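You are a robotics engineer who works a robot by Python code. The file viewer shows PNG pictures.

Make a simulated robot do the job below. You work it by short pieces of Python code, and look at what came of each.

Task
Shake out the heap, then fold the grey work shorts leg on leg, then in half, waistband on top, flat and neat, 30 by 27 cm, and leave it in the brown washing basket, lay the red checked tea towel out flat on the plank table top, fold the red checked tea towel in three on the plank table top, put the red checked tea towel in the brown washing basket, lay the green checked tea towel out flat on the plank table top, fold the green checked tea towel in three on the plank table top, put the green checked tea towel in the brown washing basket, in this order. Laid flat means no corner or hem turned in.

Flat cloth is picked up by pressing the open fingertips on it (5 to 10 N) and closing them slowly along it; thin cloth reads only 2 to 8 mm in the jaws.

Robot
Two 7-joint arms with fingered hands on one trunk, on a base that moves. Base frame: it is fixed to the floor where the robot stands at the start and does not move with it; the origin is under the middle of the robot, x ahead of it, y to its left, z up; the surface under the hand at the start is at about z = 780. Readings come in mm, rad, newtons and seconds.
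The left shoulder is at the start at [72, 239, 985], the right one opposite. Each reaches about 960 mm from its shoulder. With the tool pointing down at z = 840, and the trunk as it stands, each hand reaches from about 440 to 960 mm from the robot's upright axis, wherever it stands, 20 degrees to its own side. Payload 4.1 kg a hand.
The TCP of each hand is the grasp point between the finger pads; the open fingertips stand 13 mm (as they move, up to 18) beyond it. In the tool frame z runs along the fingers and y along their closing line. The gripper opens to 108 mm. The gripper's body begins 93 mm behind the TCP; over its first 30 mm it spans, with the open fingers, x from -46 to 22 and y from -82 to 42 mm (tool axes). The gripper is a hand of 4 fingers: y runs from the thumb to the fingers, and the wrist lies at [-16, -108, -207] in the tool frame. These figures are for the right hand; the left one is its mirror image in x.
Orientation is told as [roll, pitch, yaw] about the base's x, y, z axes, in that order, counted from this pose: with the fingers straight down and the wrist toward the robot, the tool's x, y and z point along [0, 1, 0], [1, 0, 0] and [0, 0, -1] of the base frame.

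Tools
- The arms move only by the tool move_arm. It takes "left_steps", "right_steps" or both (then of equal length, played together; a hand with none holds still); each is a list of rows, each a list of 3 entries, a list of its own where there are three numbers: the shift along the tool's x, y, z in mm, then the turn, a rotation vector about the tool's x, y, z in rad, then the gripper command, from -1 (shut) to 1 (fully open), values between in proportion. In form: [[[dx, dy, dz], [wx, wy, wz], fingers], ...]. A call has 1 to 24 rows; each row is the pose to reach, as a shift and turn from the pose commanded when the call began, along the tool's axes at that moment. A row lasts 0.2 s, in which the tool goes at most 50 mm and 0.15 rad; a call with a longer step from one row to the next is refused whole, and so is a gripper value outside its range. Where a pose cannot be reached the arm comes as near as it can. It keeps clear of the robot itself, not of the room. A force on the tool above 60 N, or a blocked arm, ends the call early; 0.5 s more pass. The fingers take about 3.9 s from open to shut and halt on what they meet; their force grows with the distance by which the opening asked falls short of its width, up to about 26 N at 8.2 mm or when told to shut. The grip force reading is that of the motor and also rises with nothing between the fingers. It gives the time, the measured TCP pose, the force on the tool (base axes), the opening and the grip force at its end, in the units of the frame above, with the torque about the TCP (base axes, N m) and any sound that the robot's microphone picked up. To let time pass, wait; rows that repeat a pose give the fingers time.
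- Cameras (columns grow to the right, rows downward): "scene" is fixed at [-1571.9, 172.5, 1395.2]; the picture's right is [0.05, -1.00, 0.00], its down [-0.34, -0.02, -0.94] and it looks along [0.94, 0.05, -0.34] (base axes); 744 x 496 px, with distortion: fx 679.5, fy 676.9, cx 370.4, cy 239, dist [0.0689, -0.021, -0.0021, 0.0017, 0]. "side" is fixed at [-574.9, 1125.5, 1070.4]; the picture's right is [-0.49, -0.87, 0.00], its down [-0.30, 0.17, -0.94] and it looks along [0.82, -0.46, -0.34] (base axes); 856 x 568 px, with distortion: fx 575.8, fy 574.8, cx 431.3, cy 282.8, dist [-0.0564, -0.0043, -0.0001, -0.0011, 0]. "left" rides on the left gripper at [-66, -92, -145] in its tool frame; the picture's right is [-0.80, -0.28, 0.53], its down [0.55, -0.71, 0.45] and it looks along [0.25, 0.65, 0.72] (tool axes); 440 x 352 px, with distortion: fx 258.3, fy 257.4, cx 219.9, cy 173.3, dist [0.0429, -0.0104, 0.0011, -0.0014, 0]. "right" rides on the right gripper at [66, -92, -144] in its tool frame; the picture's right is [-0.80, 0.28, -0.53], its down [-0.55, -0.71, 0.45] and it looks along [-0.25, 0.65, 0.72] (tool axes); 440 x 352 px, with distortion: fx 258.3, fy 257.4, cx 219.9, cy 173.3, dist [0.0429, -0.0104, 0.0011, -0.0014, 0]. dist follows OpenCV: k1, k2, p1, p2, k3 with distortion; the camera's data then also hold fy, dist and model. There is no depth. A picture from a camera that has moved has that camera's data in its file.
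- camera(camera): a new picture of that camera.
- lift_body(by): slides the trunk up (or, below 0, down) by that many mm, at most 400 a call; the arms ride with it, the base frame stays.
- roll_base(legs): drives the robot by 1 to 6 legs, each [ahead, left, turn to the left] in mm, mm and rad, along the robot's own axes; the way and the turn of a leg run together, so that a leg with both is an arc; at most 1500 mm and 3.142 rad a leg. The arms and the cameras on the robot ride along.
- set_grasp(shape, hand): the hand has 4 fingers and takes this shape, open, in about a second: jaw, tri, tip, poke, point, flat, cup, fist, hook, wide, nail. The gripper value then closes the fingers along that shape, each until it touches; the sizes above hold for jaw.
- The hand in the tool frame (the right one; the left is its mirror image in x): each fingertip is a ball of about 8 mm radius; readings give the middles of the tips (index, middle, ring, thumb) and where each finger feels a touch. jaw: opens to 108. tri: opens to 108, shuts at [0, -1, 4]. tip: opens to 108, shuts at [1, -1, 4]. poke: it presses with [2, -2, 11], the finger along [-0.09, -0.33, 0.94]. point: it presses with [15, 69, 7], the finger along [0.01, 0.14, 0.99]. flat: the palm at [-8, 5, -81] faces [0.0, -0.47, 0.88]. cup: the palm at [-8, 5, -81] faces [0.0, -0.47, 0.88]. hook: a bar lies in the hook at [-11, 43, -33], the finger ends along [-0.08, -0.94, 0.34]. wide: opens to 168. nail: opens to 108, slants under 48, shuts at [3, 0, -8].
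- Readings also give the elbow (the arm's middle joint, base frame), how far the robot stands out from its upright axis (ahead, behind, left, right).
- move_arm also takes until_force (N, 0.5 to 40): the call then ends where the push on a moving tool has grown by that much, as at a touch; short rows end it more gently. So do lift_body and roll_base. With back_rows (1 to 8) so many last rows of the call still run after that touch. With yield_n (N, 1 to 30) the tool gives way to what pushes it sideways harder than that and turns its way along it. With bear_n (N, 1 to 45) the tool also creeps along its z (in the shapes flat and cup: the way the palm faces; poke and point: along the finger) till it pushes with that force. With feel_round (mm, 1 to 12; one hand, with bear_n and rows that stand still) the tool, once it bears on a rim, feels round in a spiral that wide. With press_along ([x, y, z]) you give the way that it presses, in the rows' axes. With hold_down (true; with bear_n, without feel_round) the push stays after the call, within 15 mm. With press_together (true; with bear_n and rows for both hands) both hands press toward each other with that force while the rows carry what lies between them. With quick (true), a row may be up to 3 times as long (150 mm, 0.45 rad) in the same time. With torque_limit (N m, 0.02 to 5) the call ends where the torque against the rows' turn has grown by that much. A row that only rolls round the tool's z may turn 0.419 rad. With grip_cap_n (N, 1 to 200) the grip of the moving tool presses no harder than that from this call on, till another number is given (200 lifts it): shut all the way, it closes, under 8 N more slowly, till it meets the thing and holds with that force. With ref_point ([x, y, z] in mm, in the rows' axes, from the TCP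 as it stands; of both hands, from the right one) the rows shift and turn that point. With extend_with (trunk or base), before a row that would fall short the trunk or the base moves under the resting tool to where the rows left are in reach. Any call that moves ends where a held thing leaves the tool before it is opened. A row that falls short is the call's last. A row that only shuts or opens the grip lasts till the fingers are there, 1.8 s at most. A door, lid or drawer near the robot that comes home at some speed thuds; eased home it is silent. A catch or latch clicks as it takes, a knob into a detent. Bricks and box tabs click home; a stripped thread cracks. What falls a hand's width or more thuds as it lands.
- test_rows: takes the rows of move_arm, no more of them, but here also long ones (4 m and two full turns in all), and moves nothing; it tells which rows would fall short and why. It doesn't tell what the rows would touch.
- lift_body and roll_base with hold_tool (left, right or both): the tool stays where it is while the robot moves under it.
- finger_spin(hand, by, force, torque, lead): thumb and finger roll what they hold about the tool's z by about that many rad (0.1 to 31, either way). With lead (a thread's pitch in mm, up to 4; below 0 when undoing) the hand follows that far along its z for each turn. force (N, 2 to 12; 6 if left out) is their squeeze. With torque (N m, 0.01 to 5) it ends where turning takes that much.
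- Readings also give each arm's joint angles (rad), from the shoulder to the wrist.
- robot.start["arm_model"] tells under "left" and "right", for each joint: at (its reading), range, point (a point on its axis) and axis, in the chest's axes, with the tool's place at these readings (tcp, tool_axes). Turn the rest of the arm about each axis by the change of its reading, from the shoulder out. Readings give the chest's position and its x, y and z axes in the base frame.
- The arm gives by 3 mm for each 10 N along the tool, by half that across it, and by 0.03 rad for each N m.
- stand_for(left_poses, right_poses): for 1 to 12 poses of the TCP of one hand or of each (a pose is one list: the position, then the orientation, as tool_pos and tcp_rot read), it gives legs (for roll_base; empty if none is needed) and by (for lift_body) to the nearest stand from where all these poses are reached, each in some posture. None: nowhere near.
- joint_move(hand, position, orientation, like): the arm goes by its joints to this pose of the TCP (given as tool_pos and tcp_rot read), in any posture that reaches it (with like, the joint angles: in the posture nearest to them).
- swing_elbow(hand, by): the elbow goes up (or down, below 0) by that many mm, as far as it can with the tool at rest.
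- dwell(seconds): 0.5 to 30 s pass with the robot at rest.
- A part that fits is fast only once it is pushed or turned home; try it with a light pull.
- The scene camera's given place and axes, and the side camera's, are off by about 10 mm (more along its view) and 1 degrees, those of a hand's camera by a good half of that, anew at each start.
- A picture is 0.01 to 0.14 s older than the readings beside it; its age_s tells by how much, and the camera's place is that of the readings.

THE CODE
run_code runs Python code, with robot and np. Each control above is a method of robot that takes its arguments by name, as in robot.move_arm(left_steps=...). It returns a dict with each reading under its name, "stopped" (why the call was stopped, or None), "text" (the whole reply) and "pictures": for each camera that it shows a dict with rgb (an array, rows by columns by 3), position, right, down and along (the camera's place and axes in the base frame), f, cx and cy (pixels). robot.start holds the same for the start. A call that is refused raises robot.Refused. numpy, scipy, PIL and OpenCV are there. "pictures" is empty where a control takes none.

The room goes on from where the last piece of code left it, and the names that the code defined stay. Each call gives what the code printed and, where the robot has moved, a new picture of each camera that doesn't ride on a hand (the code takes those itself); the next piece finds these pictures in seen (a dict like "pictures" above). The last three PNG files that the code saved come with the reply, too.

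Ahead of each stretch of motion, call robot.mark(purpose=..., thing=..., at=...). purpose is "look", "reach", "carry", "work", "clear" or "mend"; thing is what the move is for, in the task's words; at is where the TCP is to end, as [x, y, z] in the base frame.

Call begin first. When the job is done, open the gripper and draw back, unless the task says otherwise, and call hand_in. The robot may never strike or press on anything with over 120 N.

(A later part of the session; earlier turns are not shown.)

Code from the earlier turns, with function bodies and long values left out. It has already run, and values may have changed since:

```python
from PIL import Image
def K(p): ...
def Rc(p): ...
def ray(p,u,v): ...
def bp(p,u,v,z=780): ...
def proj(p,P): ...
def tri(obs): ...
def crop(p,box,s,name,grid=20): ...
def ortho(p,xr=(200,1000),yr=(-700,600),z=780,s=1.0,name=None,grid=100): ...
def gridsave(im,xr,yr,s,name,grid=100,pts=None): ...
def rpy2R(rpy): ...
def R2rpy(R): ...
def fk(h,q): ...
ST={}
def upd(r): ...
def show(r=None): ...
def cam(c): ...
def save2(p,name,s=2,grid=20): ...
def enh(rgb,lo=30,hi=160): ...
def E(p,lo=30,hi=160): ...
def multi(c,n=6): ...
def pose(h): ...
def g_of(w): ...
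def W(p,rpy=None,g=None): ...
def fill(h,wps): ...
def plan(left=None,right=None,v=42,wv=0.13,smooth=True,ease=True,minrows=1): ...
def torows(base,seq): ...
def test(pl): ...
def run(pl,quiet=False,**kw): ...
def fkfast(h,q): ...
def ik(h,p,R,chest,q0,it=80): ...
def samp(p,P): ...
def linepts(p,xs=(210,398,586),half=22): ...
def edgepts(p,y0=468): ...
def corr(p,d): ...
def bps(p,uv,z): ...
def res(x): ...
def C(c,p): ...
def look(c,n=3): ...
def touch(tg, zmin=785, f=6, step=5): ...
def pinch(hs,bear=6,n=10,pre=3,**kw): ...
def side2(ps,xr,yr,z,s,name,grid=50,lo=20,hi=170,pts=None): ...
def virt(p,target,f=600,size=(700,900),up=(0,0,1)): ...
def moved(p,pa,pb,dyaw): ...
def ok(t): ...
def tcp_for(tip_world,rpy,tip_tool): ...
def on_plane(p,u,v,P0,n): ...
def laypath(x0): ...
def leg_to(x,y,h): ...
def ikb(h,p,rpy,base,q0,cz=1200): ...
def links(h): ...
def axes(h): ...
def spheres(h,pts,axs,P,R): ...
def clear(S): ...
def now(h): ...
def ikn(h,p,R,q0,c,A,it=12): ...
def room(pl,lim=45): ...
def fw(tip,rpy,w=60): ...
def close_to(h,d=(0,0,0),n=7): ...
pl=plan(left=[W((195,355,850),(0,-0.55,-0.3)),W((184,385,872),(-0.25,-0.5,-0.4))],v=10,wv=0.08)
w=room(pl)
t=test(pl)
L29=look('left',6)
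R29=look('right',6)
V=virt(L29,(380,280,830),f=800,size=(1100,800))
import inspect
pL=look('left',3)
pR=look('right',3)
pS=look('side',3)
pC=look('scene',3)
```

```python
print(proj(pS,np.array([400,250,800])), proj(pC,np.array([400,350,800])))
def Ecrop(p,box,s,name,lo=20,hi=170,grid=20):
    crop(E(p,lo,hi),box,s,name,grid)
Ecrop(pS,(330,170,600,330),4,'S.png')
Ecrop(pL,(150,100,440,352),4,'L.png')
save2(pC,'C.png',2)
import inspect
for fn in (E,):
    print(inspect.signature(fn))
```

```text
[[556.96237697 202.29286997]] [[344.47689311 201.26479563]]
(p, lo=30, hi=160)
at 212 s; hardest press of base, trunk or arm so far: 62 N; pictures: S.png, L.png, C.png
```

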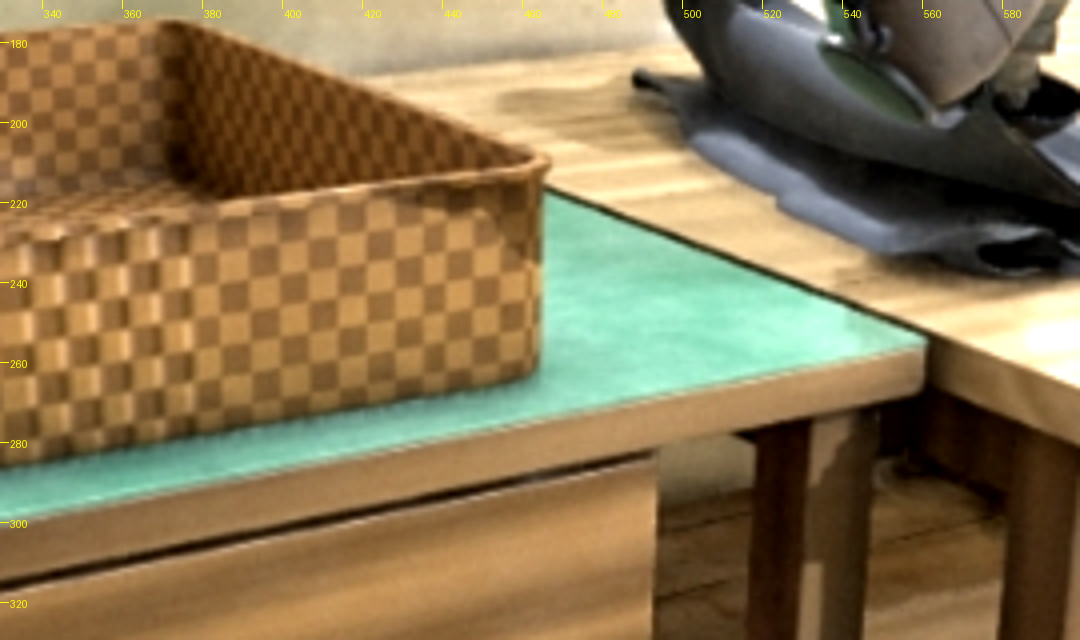

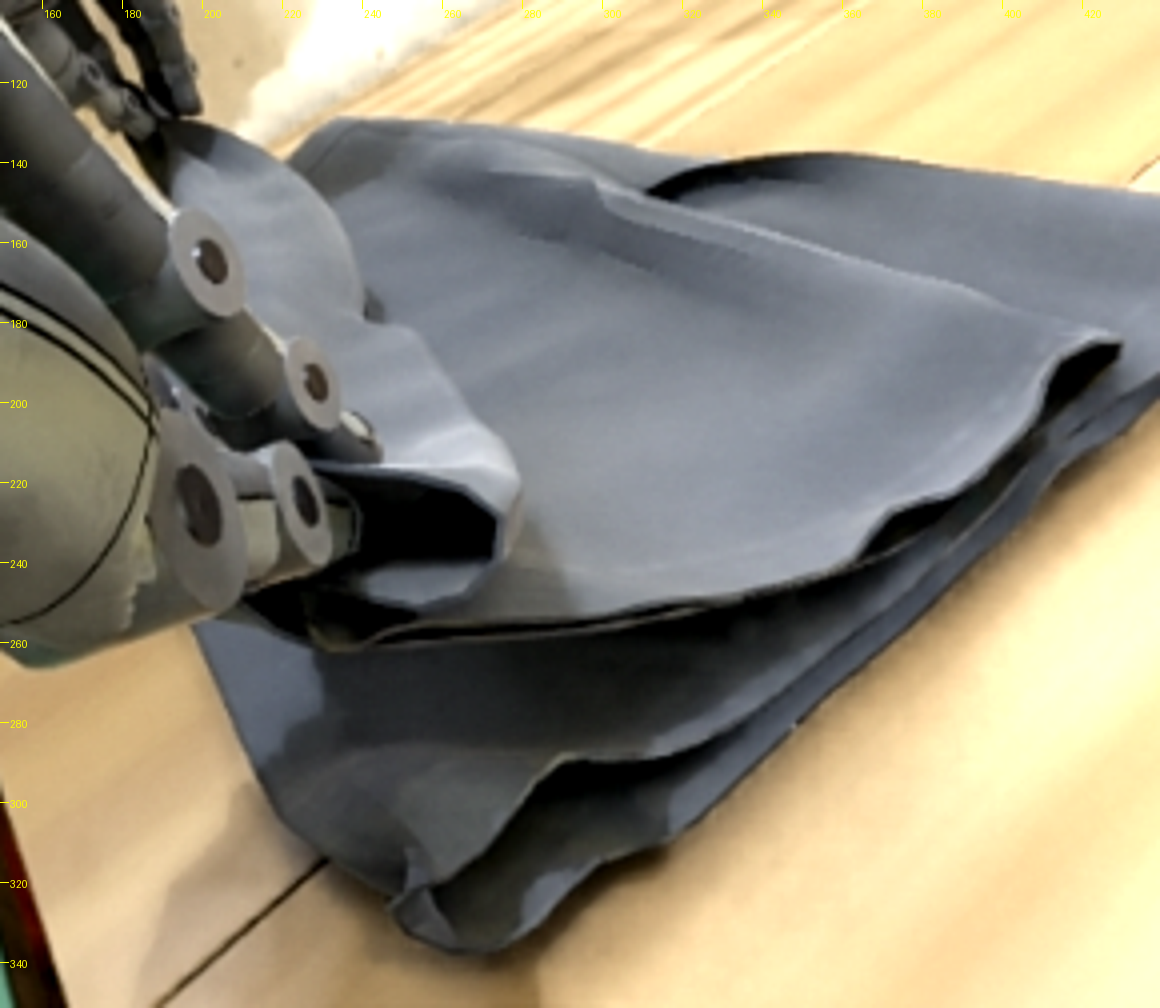

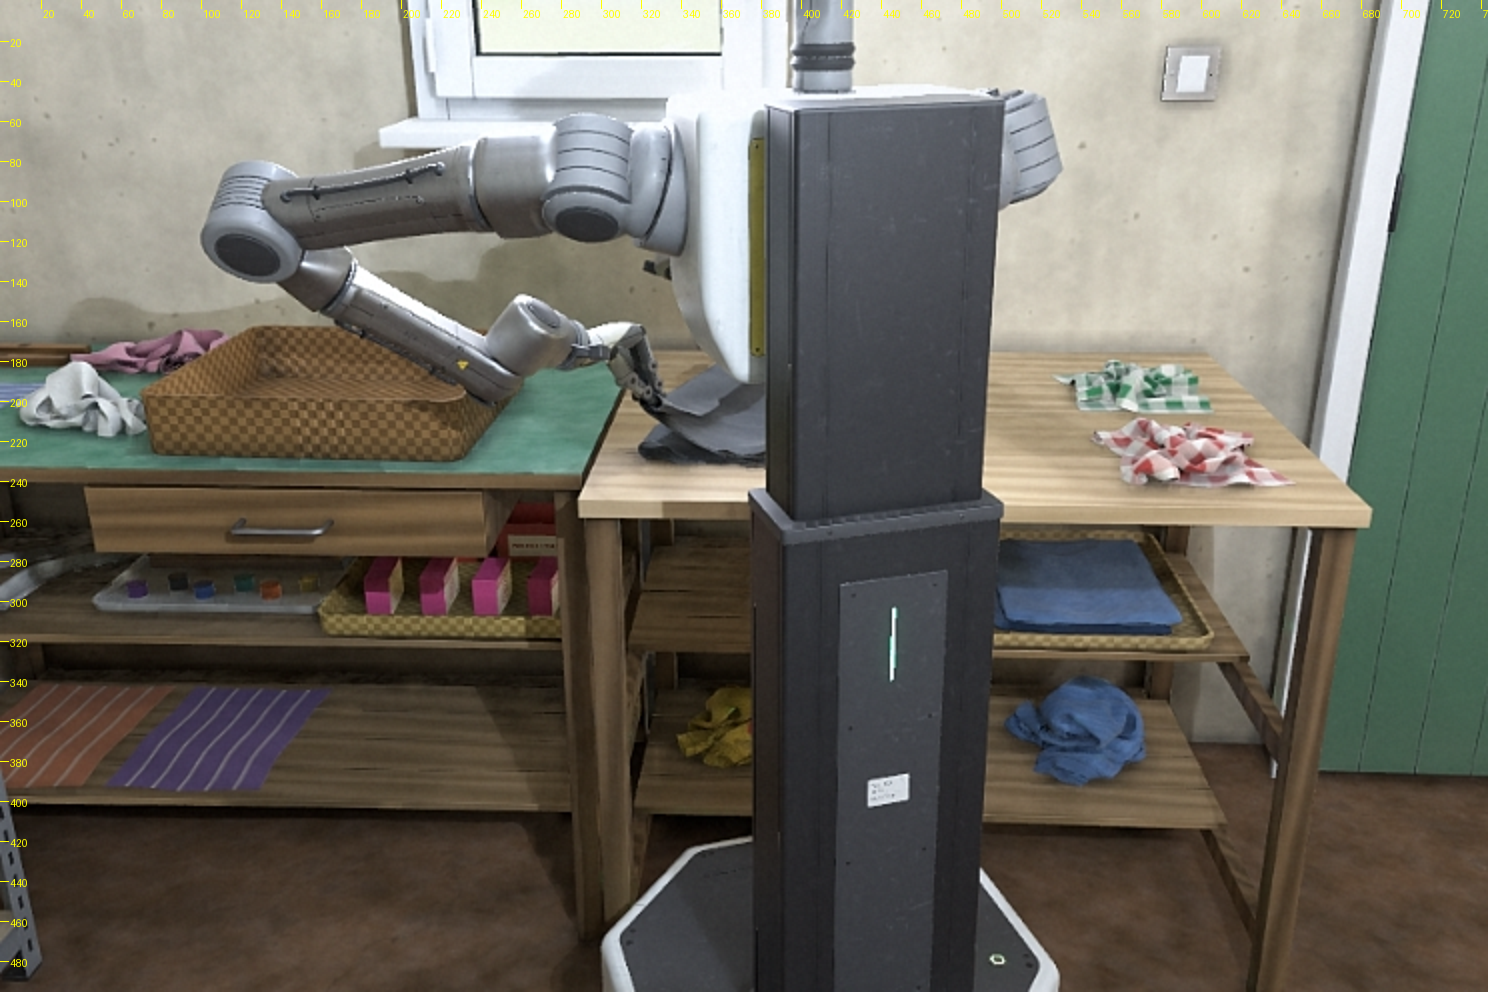

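```python
Ecrop(pS,(470,120,720,290),5,'S.png',lo=10,hi=190)
Ecrop(pC,(290,150,400,250),8,'C.png',lo=10,hi=190,grid=10)
Ecrop(pR,(110,150,340,352),4,'R.png',lo=10,hi=140)
```

```text
at 212 s; hardest press of base, trunk or arm so far: 62 N; pictures: S.png, C.png, R.png
```

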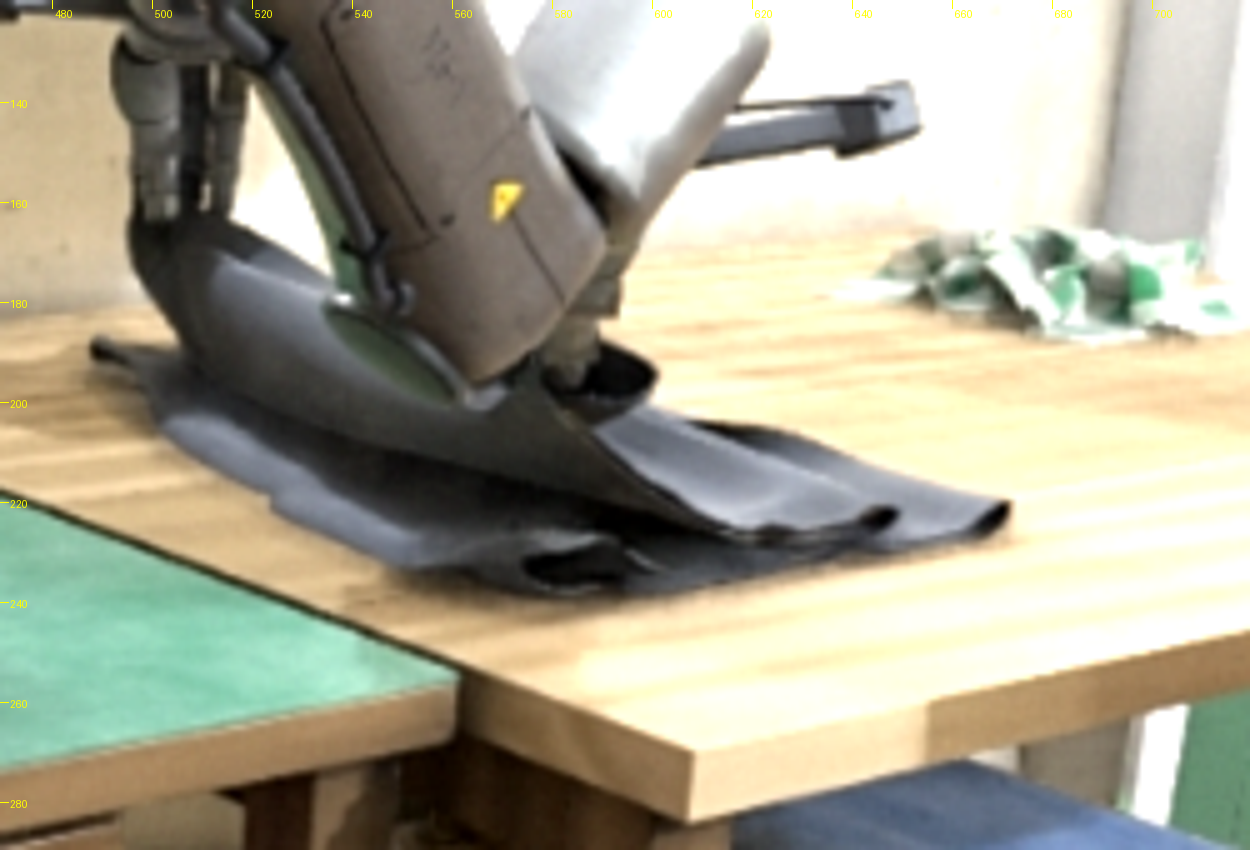

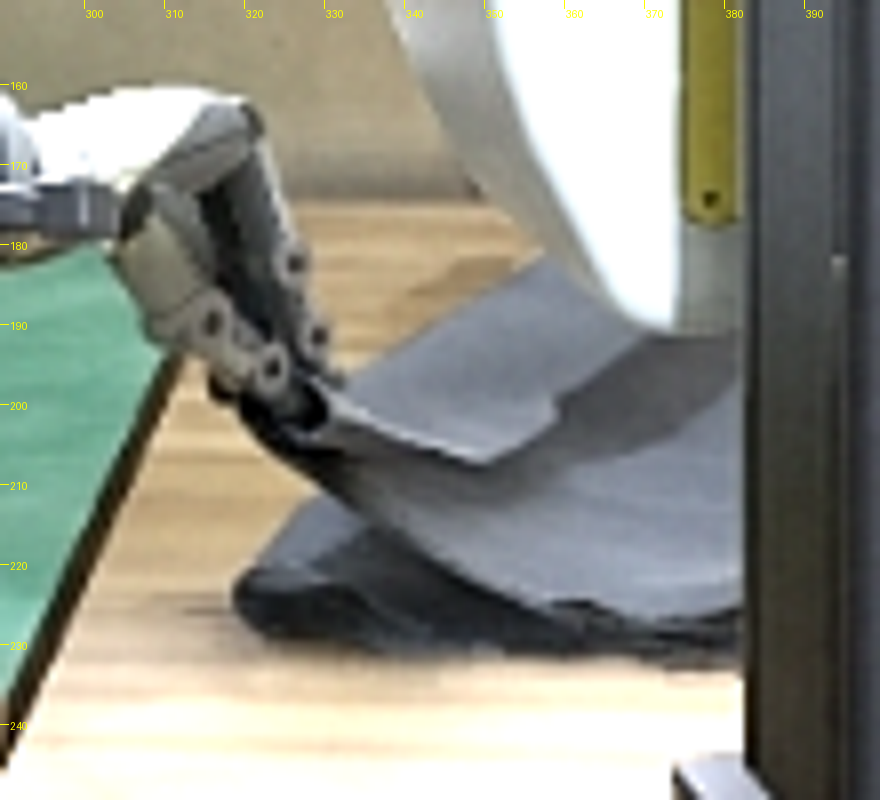

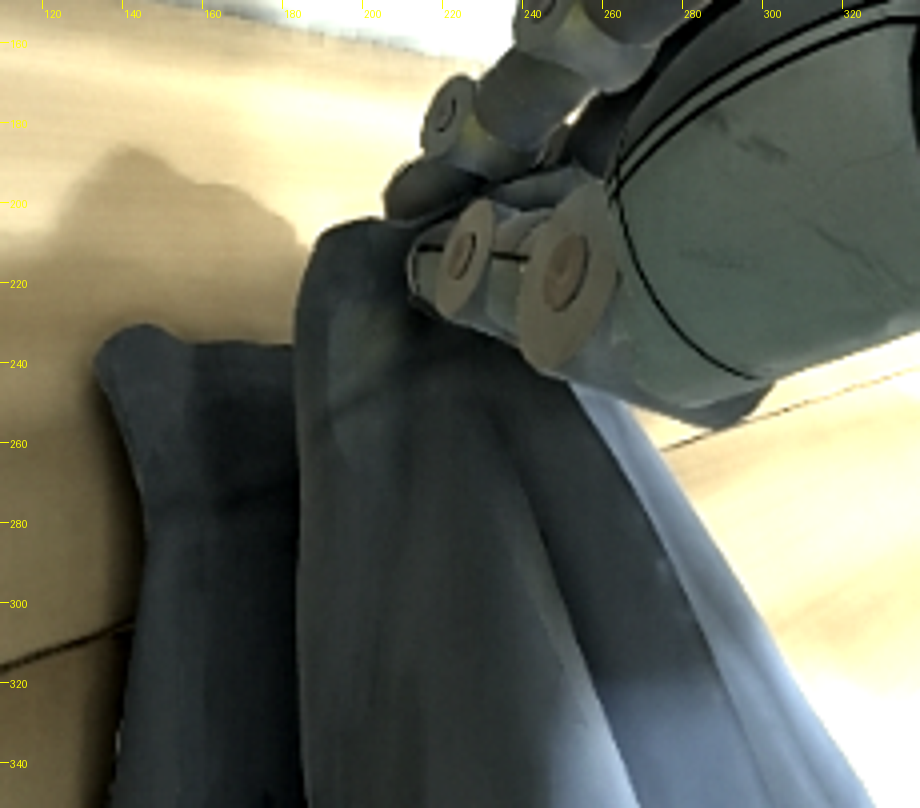

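```python
def ray(p,u,v):
    a=bp(p,u,v,700.0); a=np.array(a).reshape(3); o=np.array(p['position'],float); d=a-o; return o,d/np.linalg.norm(d)
edgeC=np.array([(326,197.5),(330,200),(335,202),(342,205),(350,207.3),(355,205),(358.5,202.5),(358.5,200),(364,196),(370,191.5)])
edgeL=[(272,245),(277,232),(279,220),(274,210),(266,203),(259,191),(252,181.5),(246,179.5),(241,178),(239,165),(234,152),(225,141),(212,133),(198,129.5)]
def polyd(P,q):
    best=1e9
    for a,b in zip(P[:-1],P[1:]):
        t=np.clip(np.dot(q-a,b-a)/np.dot(b-a,b-a),0,1); best=min(best,np.linalg.norm(a+t*(b-a)-q))
    return best
for (u,v) in edgeL:
    o,d=ray(pL,u,v)
    ss=np.arange(120,700,2.0); pts=o+ss[:,None]*d
    uv=proj(pC,pts); ds=np.array([polyd(edgeC,q) for q in uv])
    loc=[i for i in range(1,len(ds)-1) if ds[i]<=ds[i-1] and ds[i]<=ds[i+1] and ds[i]<2.5]
    print((u,v),[(pts[i].round().tolist(),uv[i].round(1).tolist(),round(ds[i],1)) for i in loc])
print(tri([(pL,277,232),(pS,600,195)]))
print(tri([(pL,277,232),(pC,331,202)]))
print(tri([(pL,428,186),(pS,648,222)]))
print(proj(pC,np.array([184,385,872.])),proj(pS,np.array([184,385,872.])),proj(pL,np.array([184,385,872.])),proj(pL,np.array([591,262,868.])))
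```

```text
Traceback (most recent call last):
  File "code2", line 10, in bp
    d=ray(p,u,v); o=np.array(p['position'],float); return o+d*(z-o[2])/d[2]
  File "code84", line 2, in ray
    a=bp(p,u,v,700.0); a=np.array(a).reshape(3); o=np.array(p['position'],float); d=a-o; return o,d/np.linalg.norm(d)
  File "code2", line 10, in bp
    d=ray(p,u,v); o=np.array(p['position'],float); return o+d*(z-o[2])/d[2]
  File "code84", line 2, in ray
    a=bp(p,u,v,700.0); a=np.array(a).reshape(3); o=np.array(p['position'],float); d=a-o; return o,d/np.linalg.norm(d)
RecursionError: maximum recursion depth exceeded
at 212 s; hardest press of base, trunk or arm so far: 62 N; pictures: none, as the robot has not moved
```

```python
import cv2
print({k:(v if k!='rgb' else v.shape) for k,v in pL.items()})
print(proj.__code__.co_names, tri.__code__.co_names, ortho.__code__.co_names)
def ray(p,u,v):
    K=np.array([[p['f'],0,p['cx']],[0,p.get('fy',p['f']),p['cy']],[0,0,1.0]])
    x,y=cv2.undistortPoints(np.array([[[u,v]]],float),K,np.array(p['dist'],float))[0,0]
    d=x*np.array(p['right'],float)+y*np.array(p['down'],float)+np.array(p['along'],float)
    return d/np.linalg.norm(d)
for p in (pL,pS,pC): print(proj(p,bp(p,60,300,780)))
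for (u,v) in edgeL:
    o=np.array(pL['position'],float); d=ray(pL,u,v)
    ss=np.arange(120,700,2.0); pts=o+ss[:,None]*d
    uv=proj(pC,pts); ds=np.array([polyd(edgeC,q) for q in uv])
    loc=[i for i in range(1,len(ds)-1) if ds[i]<=ds[i-1] and ds[i]<=ds[i+1] and ds[i]<2.5]
    print((u,v),[(pts[i].round().tolist(),uv[i].round(1).tolist(),round(ds[i],1)) for i in loc])
print(tri([(pL,277,232),(pS,600,195)]))
print(tri([(pL,277,232),(pC,331,202)]))
print(tri([(pL,428,186),(pS,648,222)]))
print(proj(pC,np.array([184,385,872.])),proj(pS,np.array([184,385,872.])),proj(pL,np.array([184,385,872.])),proj(pL,np.array([591,262,868.])))
```

```text
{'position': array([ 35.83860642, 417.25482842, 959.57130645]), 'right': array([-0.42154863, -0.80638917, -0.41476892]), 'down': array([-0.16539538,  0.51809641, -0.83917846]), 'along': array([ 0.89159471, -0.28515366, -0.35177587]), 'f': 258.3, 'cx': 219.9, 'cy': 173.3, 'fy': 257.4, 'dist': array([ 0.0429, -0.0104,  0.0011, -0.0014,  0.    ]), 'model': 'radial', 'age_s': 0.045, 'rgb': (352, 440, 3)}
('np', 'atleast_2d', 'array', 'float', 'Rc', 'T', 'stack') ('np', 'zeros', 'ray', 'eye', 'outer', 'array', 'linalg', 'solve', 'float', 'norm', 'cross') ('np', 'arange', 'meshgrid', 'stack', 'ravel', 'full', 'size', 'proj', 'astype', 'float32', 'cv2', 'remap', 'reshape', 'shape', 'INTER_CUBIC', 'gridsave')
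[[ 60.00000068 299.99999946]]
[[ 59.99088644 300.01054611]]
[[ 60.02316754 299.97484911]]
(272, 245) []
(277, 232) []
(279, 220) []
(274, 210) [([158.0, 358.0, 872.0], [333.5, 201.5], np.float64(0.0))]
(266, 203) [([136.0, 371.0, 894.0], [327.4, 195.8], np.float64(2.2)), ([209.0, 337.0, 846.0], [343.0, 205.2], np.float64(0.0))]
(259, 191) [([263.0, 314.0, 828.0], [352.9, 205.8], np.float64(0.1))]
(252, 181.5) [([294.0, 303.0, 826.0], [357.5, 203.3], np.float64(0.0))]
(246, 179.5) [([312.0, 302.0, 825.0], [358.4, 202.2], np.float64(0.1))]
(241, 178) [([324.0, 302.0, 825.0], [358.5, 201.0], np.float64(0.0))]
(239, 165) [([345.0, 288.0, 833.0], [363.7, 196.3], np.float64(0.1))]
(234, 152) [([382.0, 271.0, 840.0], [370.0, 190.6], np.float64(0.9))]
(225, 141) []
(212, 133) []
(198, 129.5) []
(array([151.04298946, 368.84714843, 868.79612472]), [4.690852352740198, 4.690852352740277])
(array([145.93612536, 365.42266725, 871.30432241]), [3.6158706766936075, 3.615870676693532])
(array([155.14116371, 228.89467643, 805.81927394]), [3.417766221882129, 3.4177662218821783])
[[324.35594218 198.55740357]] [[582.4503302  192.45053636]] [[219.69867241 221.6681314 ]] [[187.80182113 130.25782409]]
at 212 s; hardest press of base, trunk or arm so far: 62 N; pictures: none, as the robot has not moved
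```

```python
robot.mark(purpose='work',thing='grey work shorts',at=[603,258,868])
pl=plan(left=[W([184,385,872],[-0.55,-0.45,-0.4],-1)],right=[W([603,258,868],[0,-0.4,-0.7],-1)],v=5)
print(len(pl['left']),ok(test(pl)),room(pl))
```

```text
TEST 4 rows: every row is in reach
left fingertips at the last pose, as now bent (base frame): [[181.0, 375.0, 875.0], [191.0, 392.0, 863.0], [198.0, 404.0, 859.0], [179.0, 385.0, 868.0]]
right fingertips at the last pose, as now bent (base frame): [[619.0, 259.0, 866.0], [603.0, 244.0, 867.0], [587.0, 236.0, 868.0], [604.0, 260.0, 866.0]]
ROOM left {} end q [ 1.63  0.96 -2.57  2.   -1.62 -0.86  3.  ]
ROOM right {} end q [ 1.45  0.33 -1.59  0.91 -2.43  1.66 -1.14]
4 True 56
at 212 s; hardest press of base, trunk or arm so far: 62 N; pictures: scene, side
```

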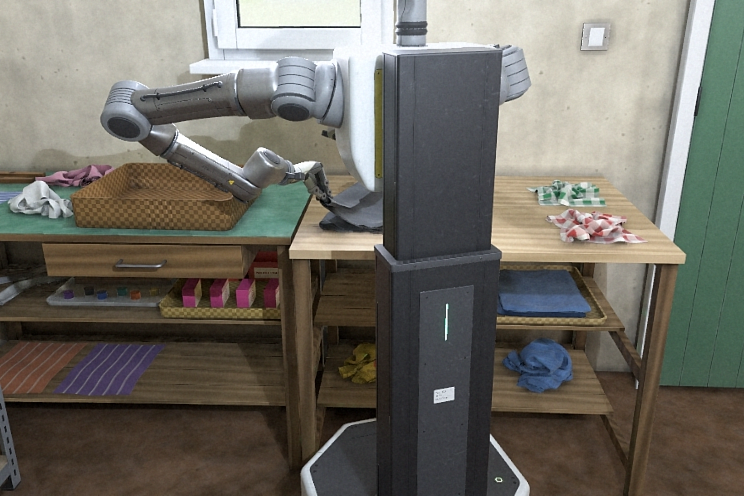

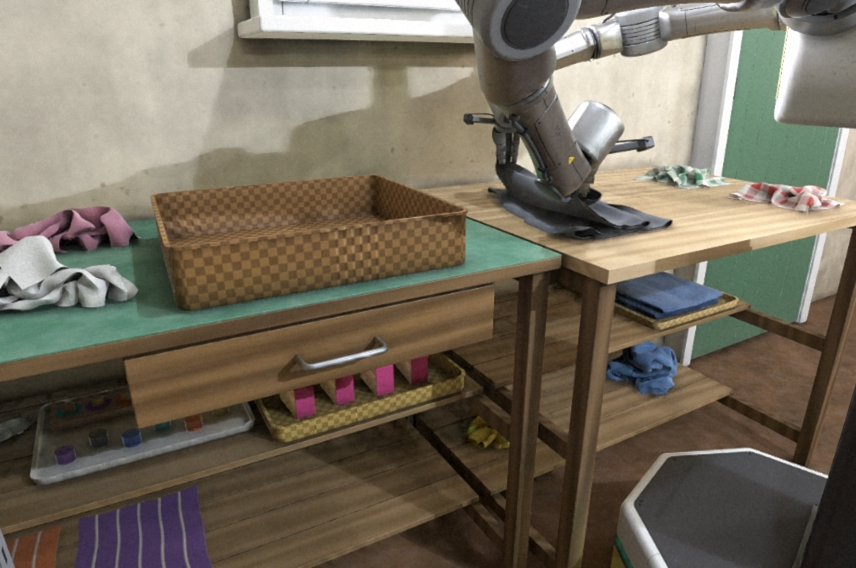

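```python
pl=plan(right=[W([604,258,868],[0,-0.4,-0.7],-1)],v=5)
run(pl)
pL=look('left',3); pR=look('right',3); pS=look('side',3); pC=look('scene',3)
Ecrop(pL,(150,100,440,352),4,'L.png')
Ecrop(pC,(290,150,400,250),8,'C.png',lo=10,hi=190,grid=10)
Ecrop(pR,(110,150,340,352),4,'R.png',lo=10,hi=140)
```

```text
t 213.0 stopped None base [-180.0, 145.6, 0.344] chest [-174.2, 146.9, 1201.2]
  left [184.4, 385.1, 871.9] [-0.244, -0.501, -0.398] F [4.3, -4.3, 0.7] w 0.0 gf 26.0 elb [-113.0, 771.0, 1153.0] q [0.91, 1.28, -1.77, 2.22, -1.12, -0.44, 2.41]
  right [604.0, 258.0, 868.2] [0.0, -0.398, -0.702] F [-2.9, 0.8, 1.7] w 0.0 gf 25.7 elb [345.0, 82.0, 1172.0] q [1.45, 0.34, -1.59, 0.92, -2.42, 1.66, -1.13]
NOTE ["right joints allow a turn about the tool's z of: [0.524, -1.745]", 'hardest press of base, trunk or arm so far: 62 N', 'stops so far: 1']
at 213 s; hardest press of base, trunk or arm so far: 62 N; pictures: scene, side, L.png, C.png, R.png
```

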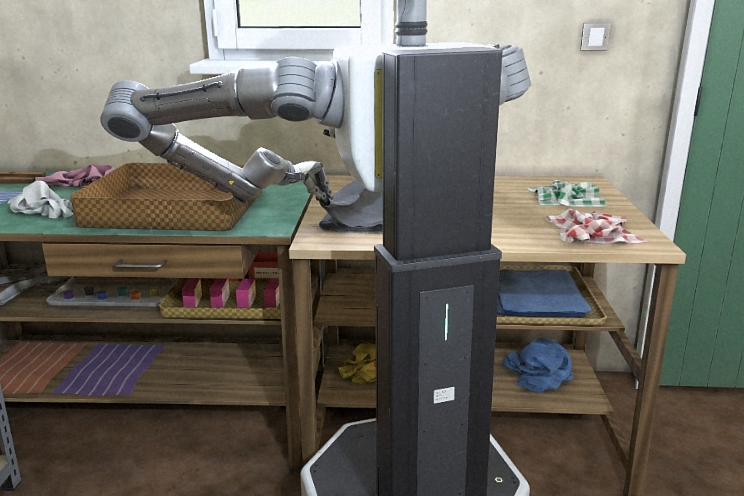

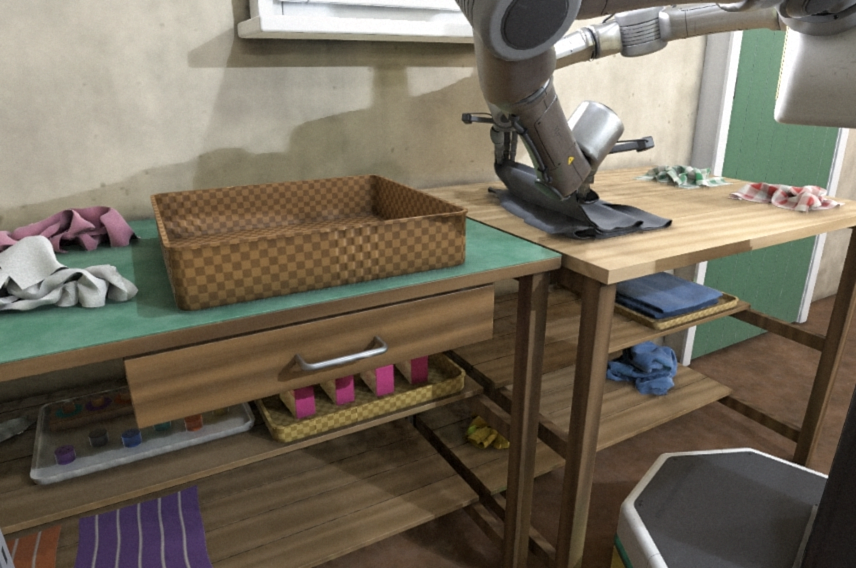

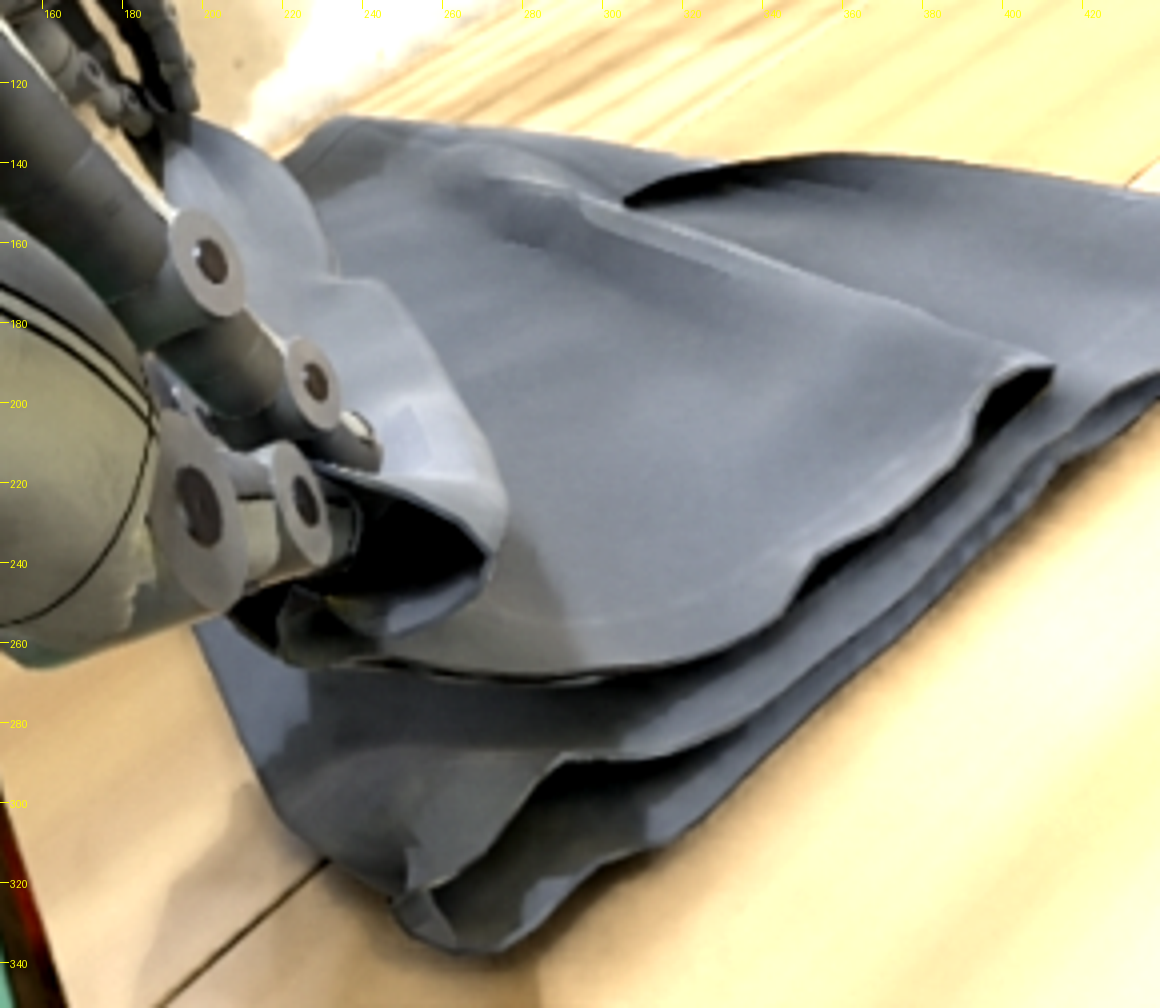

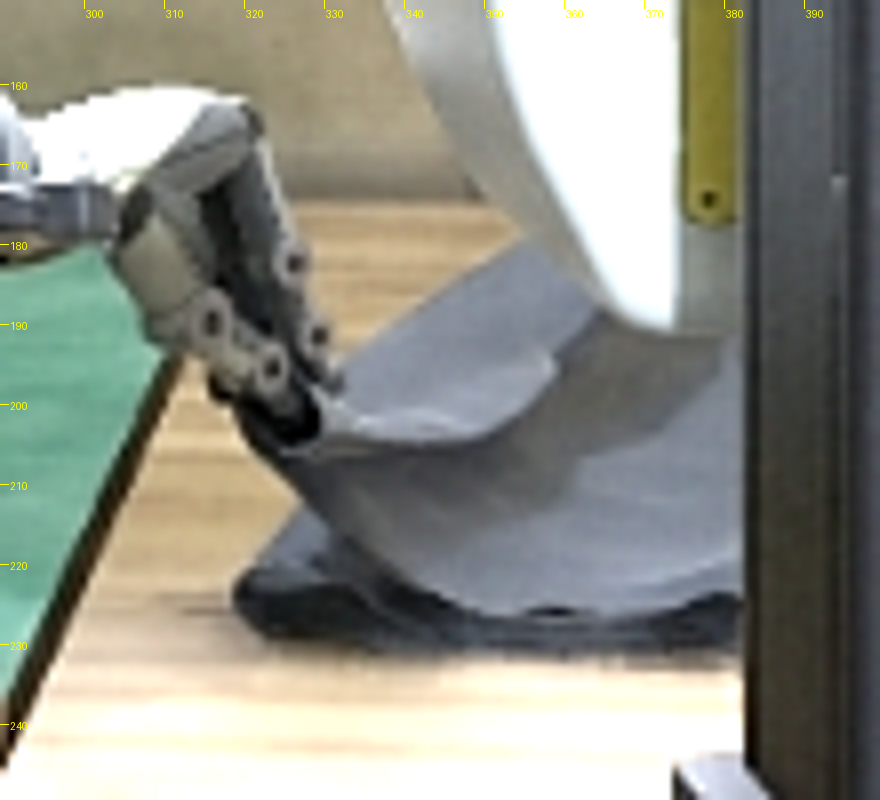

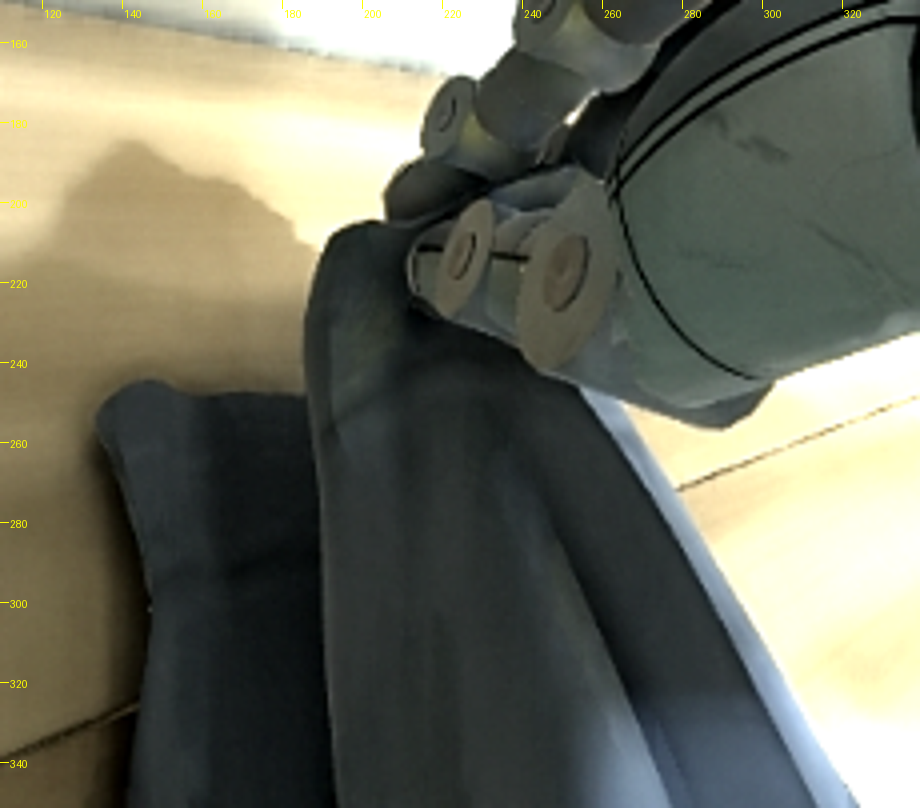

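```python
for uv in [(487,190),(497,197),(501,207),(512,214),(523,221),(535,226),(548,232),(562,233),(572,238),(590,239),(620,234),(650,229),(671,224)]:
    print(uv, np.round(bp(pS,*uv,785)))
for uv in [(305,150),(330,141),(360,137),(400,141),(439,148),(233,128),(270,130),(300,135),(412,191),(439,192),(265,337),(199,257),(220,303)]:
    print('L',uv, np.round(bp(pL,*uv,800)))
am=robot.start['arm_model']
for h in ('left','right'):
    js=am[h]['joints'] if isinstance(am[h],dict) and 'joints' in am[h] else am[h]
    try: print(h,[j['range'] for j in js])
    except Exception as e: print(h,type(js), js.keys() if hasattr(js,'keys') else js)
ortho(E(pL,10,190),(100,700),(0,480),800,1.6,'O.png',50)
Ecrop(pS,(470,120,720,290),5,'S.png',lo=10,hi=190)
```

```text
(487, 190) [662. 260. 785.]
(497, 197) [574. 291. 785.]
(501, 207) [476. 350. 785.]
(512, 214) [407. 370. 785.]
(523, 221) [345. 389. 785.]
(535, 226) [299. 394. 785.]
(548, 232) [250. 402. 785.]
(562, 233) [232. 383. 785.]
(572, 238) [195. 391. 785.]
(590, 239) [173. 366. 785.]
(620, 234) [172. 290. 785.]
(650, 229) [170. 207. 785.]
(671, 224) [177. 135. 785.]
L (305, 150) [334. 186. 800.]
L (330, 141) [313. 156. 800.]
L (360, 137) [276. 141. 800.]
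L (400, 141) [223. 147. 800.]
L (439, 148) [181. 157. 800.]
L (233, 128) [675. 121. 800.]
L (270, 130) [496. 127. 800.]
L (300, 135) [389. 142. 800.]
L (412, 191) [164. 229. 800.]
L (439, 192) [148. 223. 800.]
L (265, 337) [157. 400. 800.]
L (199, 257) [272. 403. 800.]
L (220, 303) [204. 412. 800.]
left <class 'dict'> dict_keys(['at', 'range', 'point', 'axis', 'slides', 'tcp', 'tool_axes'])
right <class 'dict'> dict_keys(['at', 'range', 'point', 'axis', 'slides', 'tcp', 'tool_axes'])
at 213 s; hardest press of base, trunk or arm so far: 62 N; pictures: O.png, S.png
```

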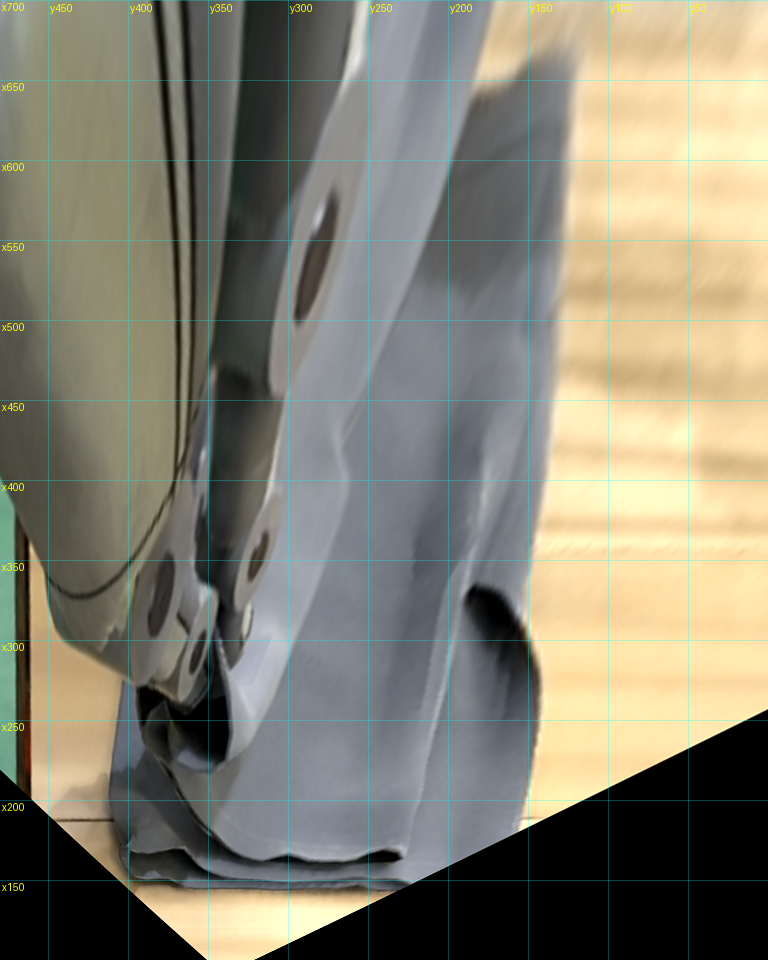

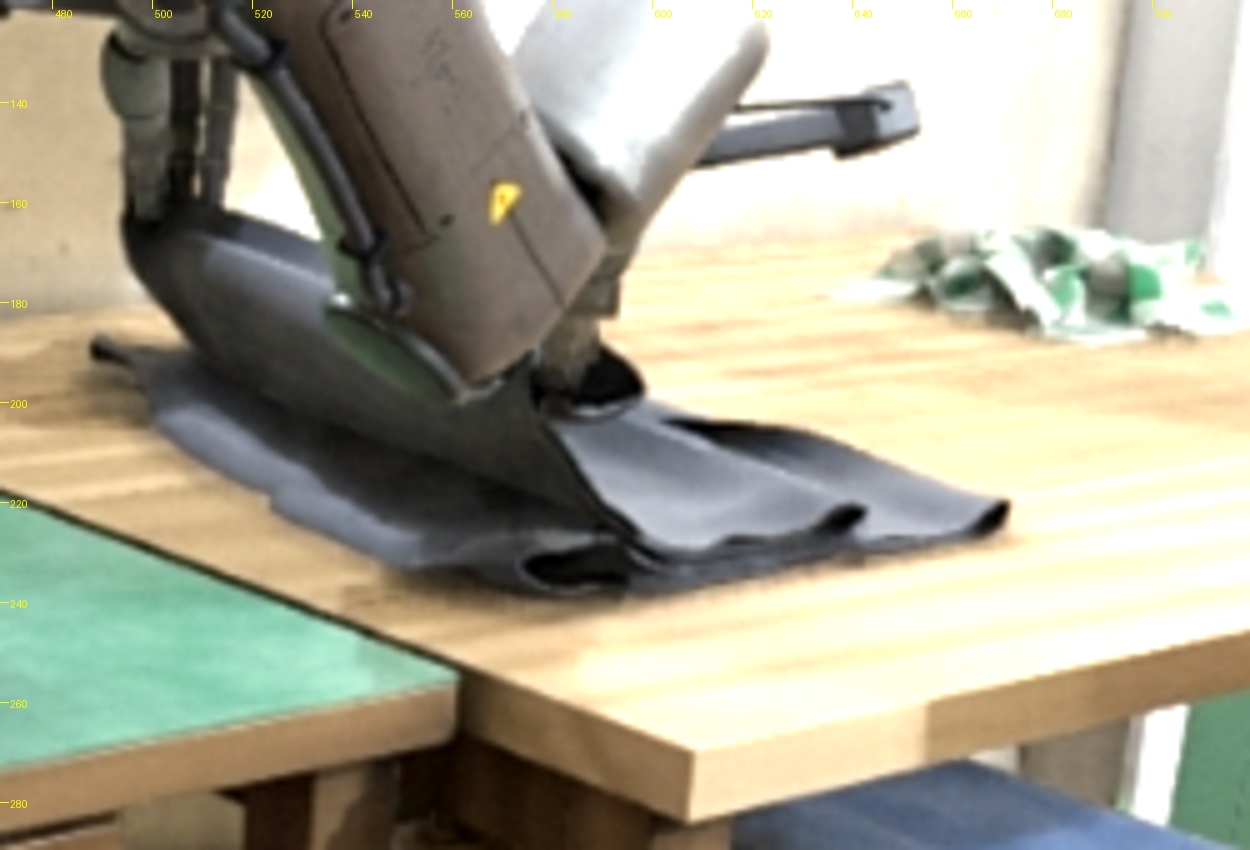

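```python
print(am['left']['range'])
Lup=[W([186,320,950],[-0.15,-0.35,-0.4],-1),W([188,220,1015],[-0.05,-0.15,-0.4],-1),W([188,125,1032],[0,-0.05,-0.4],-1)]
Rup=[W([603,225,905],[0,-0.35,-0.7],-1),W([604,160,942],[0,-0.3,-0.7],-1),W([606,98,953],[0,-0.25,-0.7],-1)]
pl=plan(left=Lup,right=Rup,v=30)
print([round(float(np.linalg.norm(a[0]-b[0]))) for a,b in zip(pl['left'],pl['right'])])
t=test(pl); print(ok(t),room(pl))
```

```text
[[-1.15192, 2.96706], [-0.40143, 2.56563], [-2.56563, 2.56563], [0.03491, 2.51327], [-2.86234, 2.86234], [-2.00713, 2.00713], [-3.00197, 3.00197]]
[437, 434, 432, 430, 429, 428, 427, 427, 426, 426, 426, 426]
TEST 12 rows: left hand would fall short: row 5, 6, 7, 8, 9, 10, 11, 12 (row 5: joint 3, 4 at its end (1 is at the shoulder); short by 24.0 mm and 0.052 rad; another posture of the arm reaches the last pose; with extend_with the robot looks for a place from which the rows are in reach)
left fingertips at the last pose, as now bent (base frame): [[186.0, 115.0, 1028.0], [192.0, 137.0, 1028.0], [198.0, 150.0, 1032.0], [182.0, 126.0, 1029.0]]
right fingertips at the last pose, as now bent (base frame): [[622.0, 100.0, 949.0], [606.0, 84.0, 951.0], [591.0, 76.0, 952.0], [607.0, 100.0, 952.0]]
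ROOM left {} end q [ 2.34  0.39 -1.99  2.51  0.61 -0.89  2.39]
ROOM right {'sill': (-1, 'wrist', 11)} end q [ 1.5   0.87 -1.55  1.43 -2.27  1.64 -1.19]
False -1
at 213 s; hardest press of base, trunk or arm so far: 62 N; pictures: scene, side
```

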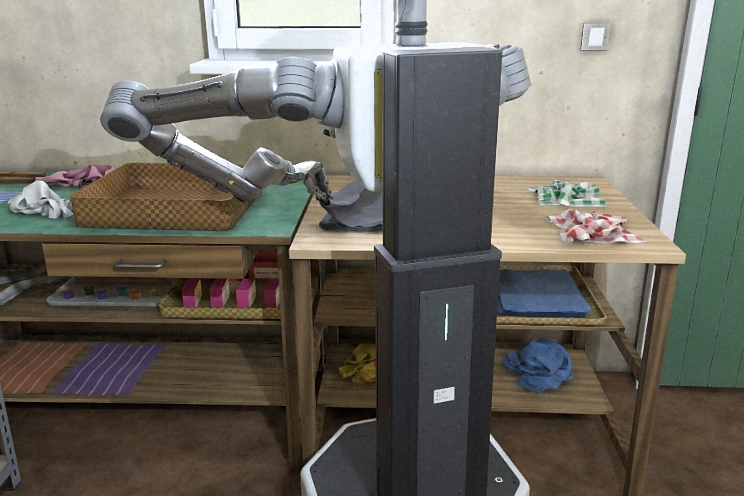

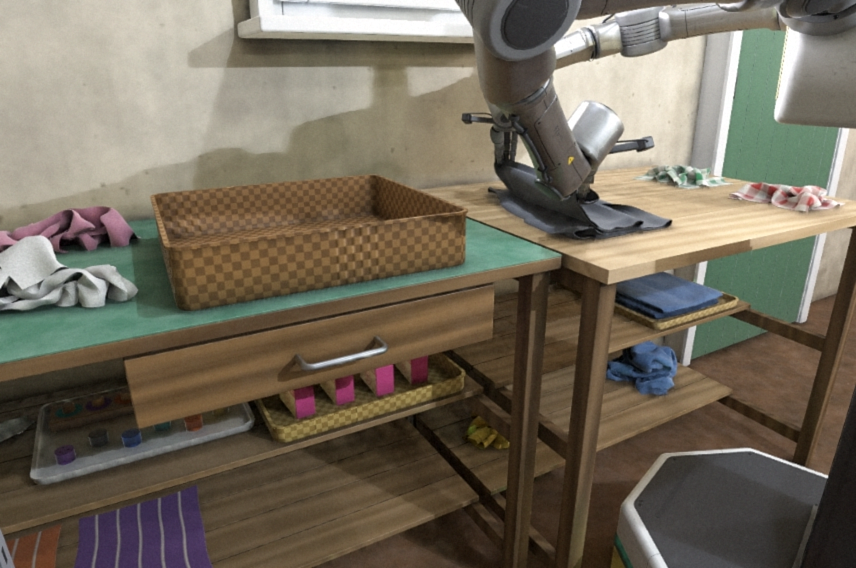

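```python
print(ST['left'].keys() if 'left' in ST else ST.keys())
import dis
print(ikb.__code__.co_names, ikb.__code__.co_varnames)
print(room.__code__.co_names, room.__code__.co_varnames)
qL=[0.91,1.28,-1.77,2.22,-1.12,-0.44,2.41]; qR=[1.45,0.34,-1.59,0.92,-2.42,1.66,-1.13]
print(ikb('left',[184,385,872],[-0.25,-0.5,-0.4],(-180,145.6,0.344),np.array(qL)))
```

```text
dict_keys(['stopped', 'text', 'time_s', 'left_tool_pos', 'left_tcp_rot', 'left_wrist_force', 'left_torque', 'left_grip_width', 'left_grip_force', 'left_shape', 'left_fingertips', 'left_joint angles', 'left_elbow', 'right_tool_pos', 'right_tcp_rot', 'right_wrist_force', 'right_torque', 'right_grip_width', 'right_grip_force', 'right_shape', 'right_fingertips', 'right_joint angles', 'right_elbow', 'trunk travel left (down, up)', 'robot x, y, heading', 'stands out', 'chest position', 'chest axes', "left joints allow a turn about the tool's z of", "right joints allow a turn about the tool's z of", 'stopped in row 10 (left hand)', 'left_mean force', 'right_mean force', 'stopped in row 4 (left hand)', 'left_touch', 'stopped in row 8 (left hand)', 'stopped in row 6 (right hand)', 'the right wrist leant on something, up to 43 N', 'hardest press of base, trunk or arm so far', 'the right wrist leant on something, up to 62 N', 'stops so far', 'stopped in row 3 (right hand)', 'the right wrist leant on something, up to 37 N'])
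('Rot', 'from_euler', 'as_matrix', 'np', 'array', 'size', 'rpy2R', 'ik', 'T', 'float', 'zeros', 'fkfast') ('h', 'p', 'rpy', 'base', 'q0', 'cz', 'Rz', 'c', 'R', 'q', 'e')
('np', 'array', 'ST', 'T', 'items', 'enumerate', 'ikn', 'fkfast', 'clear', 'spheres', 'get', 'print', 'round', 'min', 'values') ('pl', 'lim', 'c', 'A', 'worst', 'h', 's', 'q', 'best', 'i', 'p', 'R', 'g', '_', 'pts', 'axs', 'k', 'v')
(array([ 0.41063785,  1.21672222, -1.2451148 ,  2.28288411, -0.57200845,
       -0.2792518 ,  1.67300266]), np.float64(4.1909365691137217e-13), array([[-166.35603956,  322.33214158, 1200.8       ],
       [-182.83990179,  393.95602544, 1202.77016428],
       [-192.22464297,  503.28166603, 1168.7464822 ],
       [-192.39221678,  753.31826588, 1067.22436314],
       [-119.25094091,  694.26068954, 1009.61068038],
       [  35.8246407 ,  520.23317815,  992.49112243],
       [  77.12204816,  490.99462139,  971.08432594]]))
at 213 s; hardest press of base, trunk or arm so far: 62 N; pictures: none, as the robot has not moved
```

```python
def shoulder(h,base,cz=1201):
    x,y,a=base; s=1 if h=='left' else -1
    return np.array([x+81*np.cos(a)-s*235*np.sin(a), y+81*np.sin(a)+s*235*np.cos(a), cz])
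def wrist(h,p,rpy):
    R=rpy2R(rpy); return np.array(p,float)+R@np.array([16 if h=='left' else -16,-108,-207.])
print(shoulder('left',(-180,145.6,0.344)))
Lp=[([184,385,872],[-0.25,-0.5,-0.4]),([186,320,950],[-0.1,-0.2,-0.4]),([188,220,1015],[0,0,-0.3]),([188,125,1032],[0,0,-0.3])]
Rp=[([604,258,868],[0,-0.4,-0.7]),([603,225,905],[0,-0.5,-0.7]),([604,160,942],[0,-0.55,-0.6]),([606,98,953],[0,-0.55,-0.5]),([614,275,812],[0,-0.5,-1.1]),([350,290,850],[0,-0.5,1.1])]
for base in [(-180,145.6,0.344),(-200,145,0.6),(-230,145,0.6),(-180,145,0.7)]:
  for cz in (1201,1260):
    print(base,cz,[round(np.linalg.norm(wrist('left',p,r)-shoulder('left',base,cz))) for p,r in Lp],[round(np.linalg.norm(wrist('right',p,r)-shoulder('right',base,cz))) for p,r in Rp])
```

```text
[-183.00055925  394.14978705 1201.        ]
(-180, 145.6, 0.344) 1201 [327, 259, 301, 354] [658, 630, 566, 518, 771, 405]
(-180, 145.6, 0.344) 1260 [368, 281, 303, 352] [677, 648, 583, 536, 792, 440]
(-200, 145, 0.6) 1201 [391, 340, 375, 416] [613, 585, 523, 478, 726, 372]
(-200, 145, 0.6) 1260 [425, 357, 376, 415] [633, 604, 542, 497, 749, 410]
(-230, 145, 0.6) 1201 [414, 369, 403, 442] [635, 608, 548, 505, 747, 395]
(-230, 145, 0.6) 1260 [447, 385, 405, 441] [655, 626, 566, 523, 770, 430]
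(-180, 145, 0.7) 1201 [396, 344, 376, 415] [575, 547, 485, 441, 689, 341]
(-180, 145, 0.7) 1260 [430, 361, 377, 414] [597, 568, 505, 461, 714, 382]
at 213 s; hardest press of base, trunk or arm so far: 62 N; pictures: none, as the robot has not moved
```

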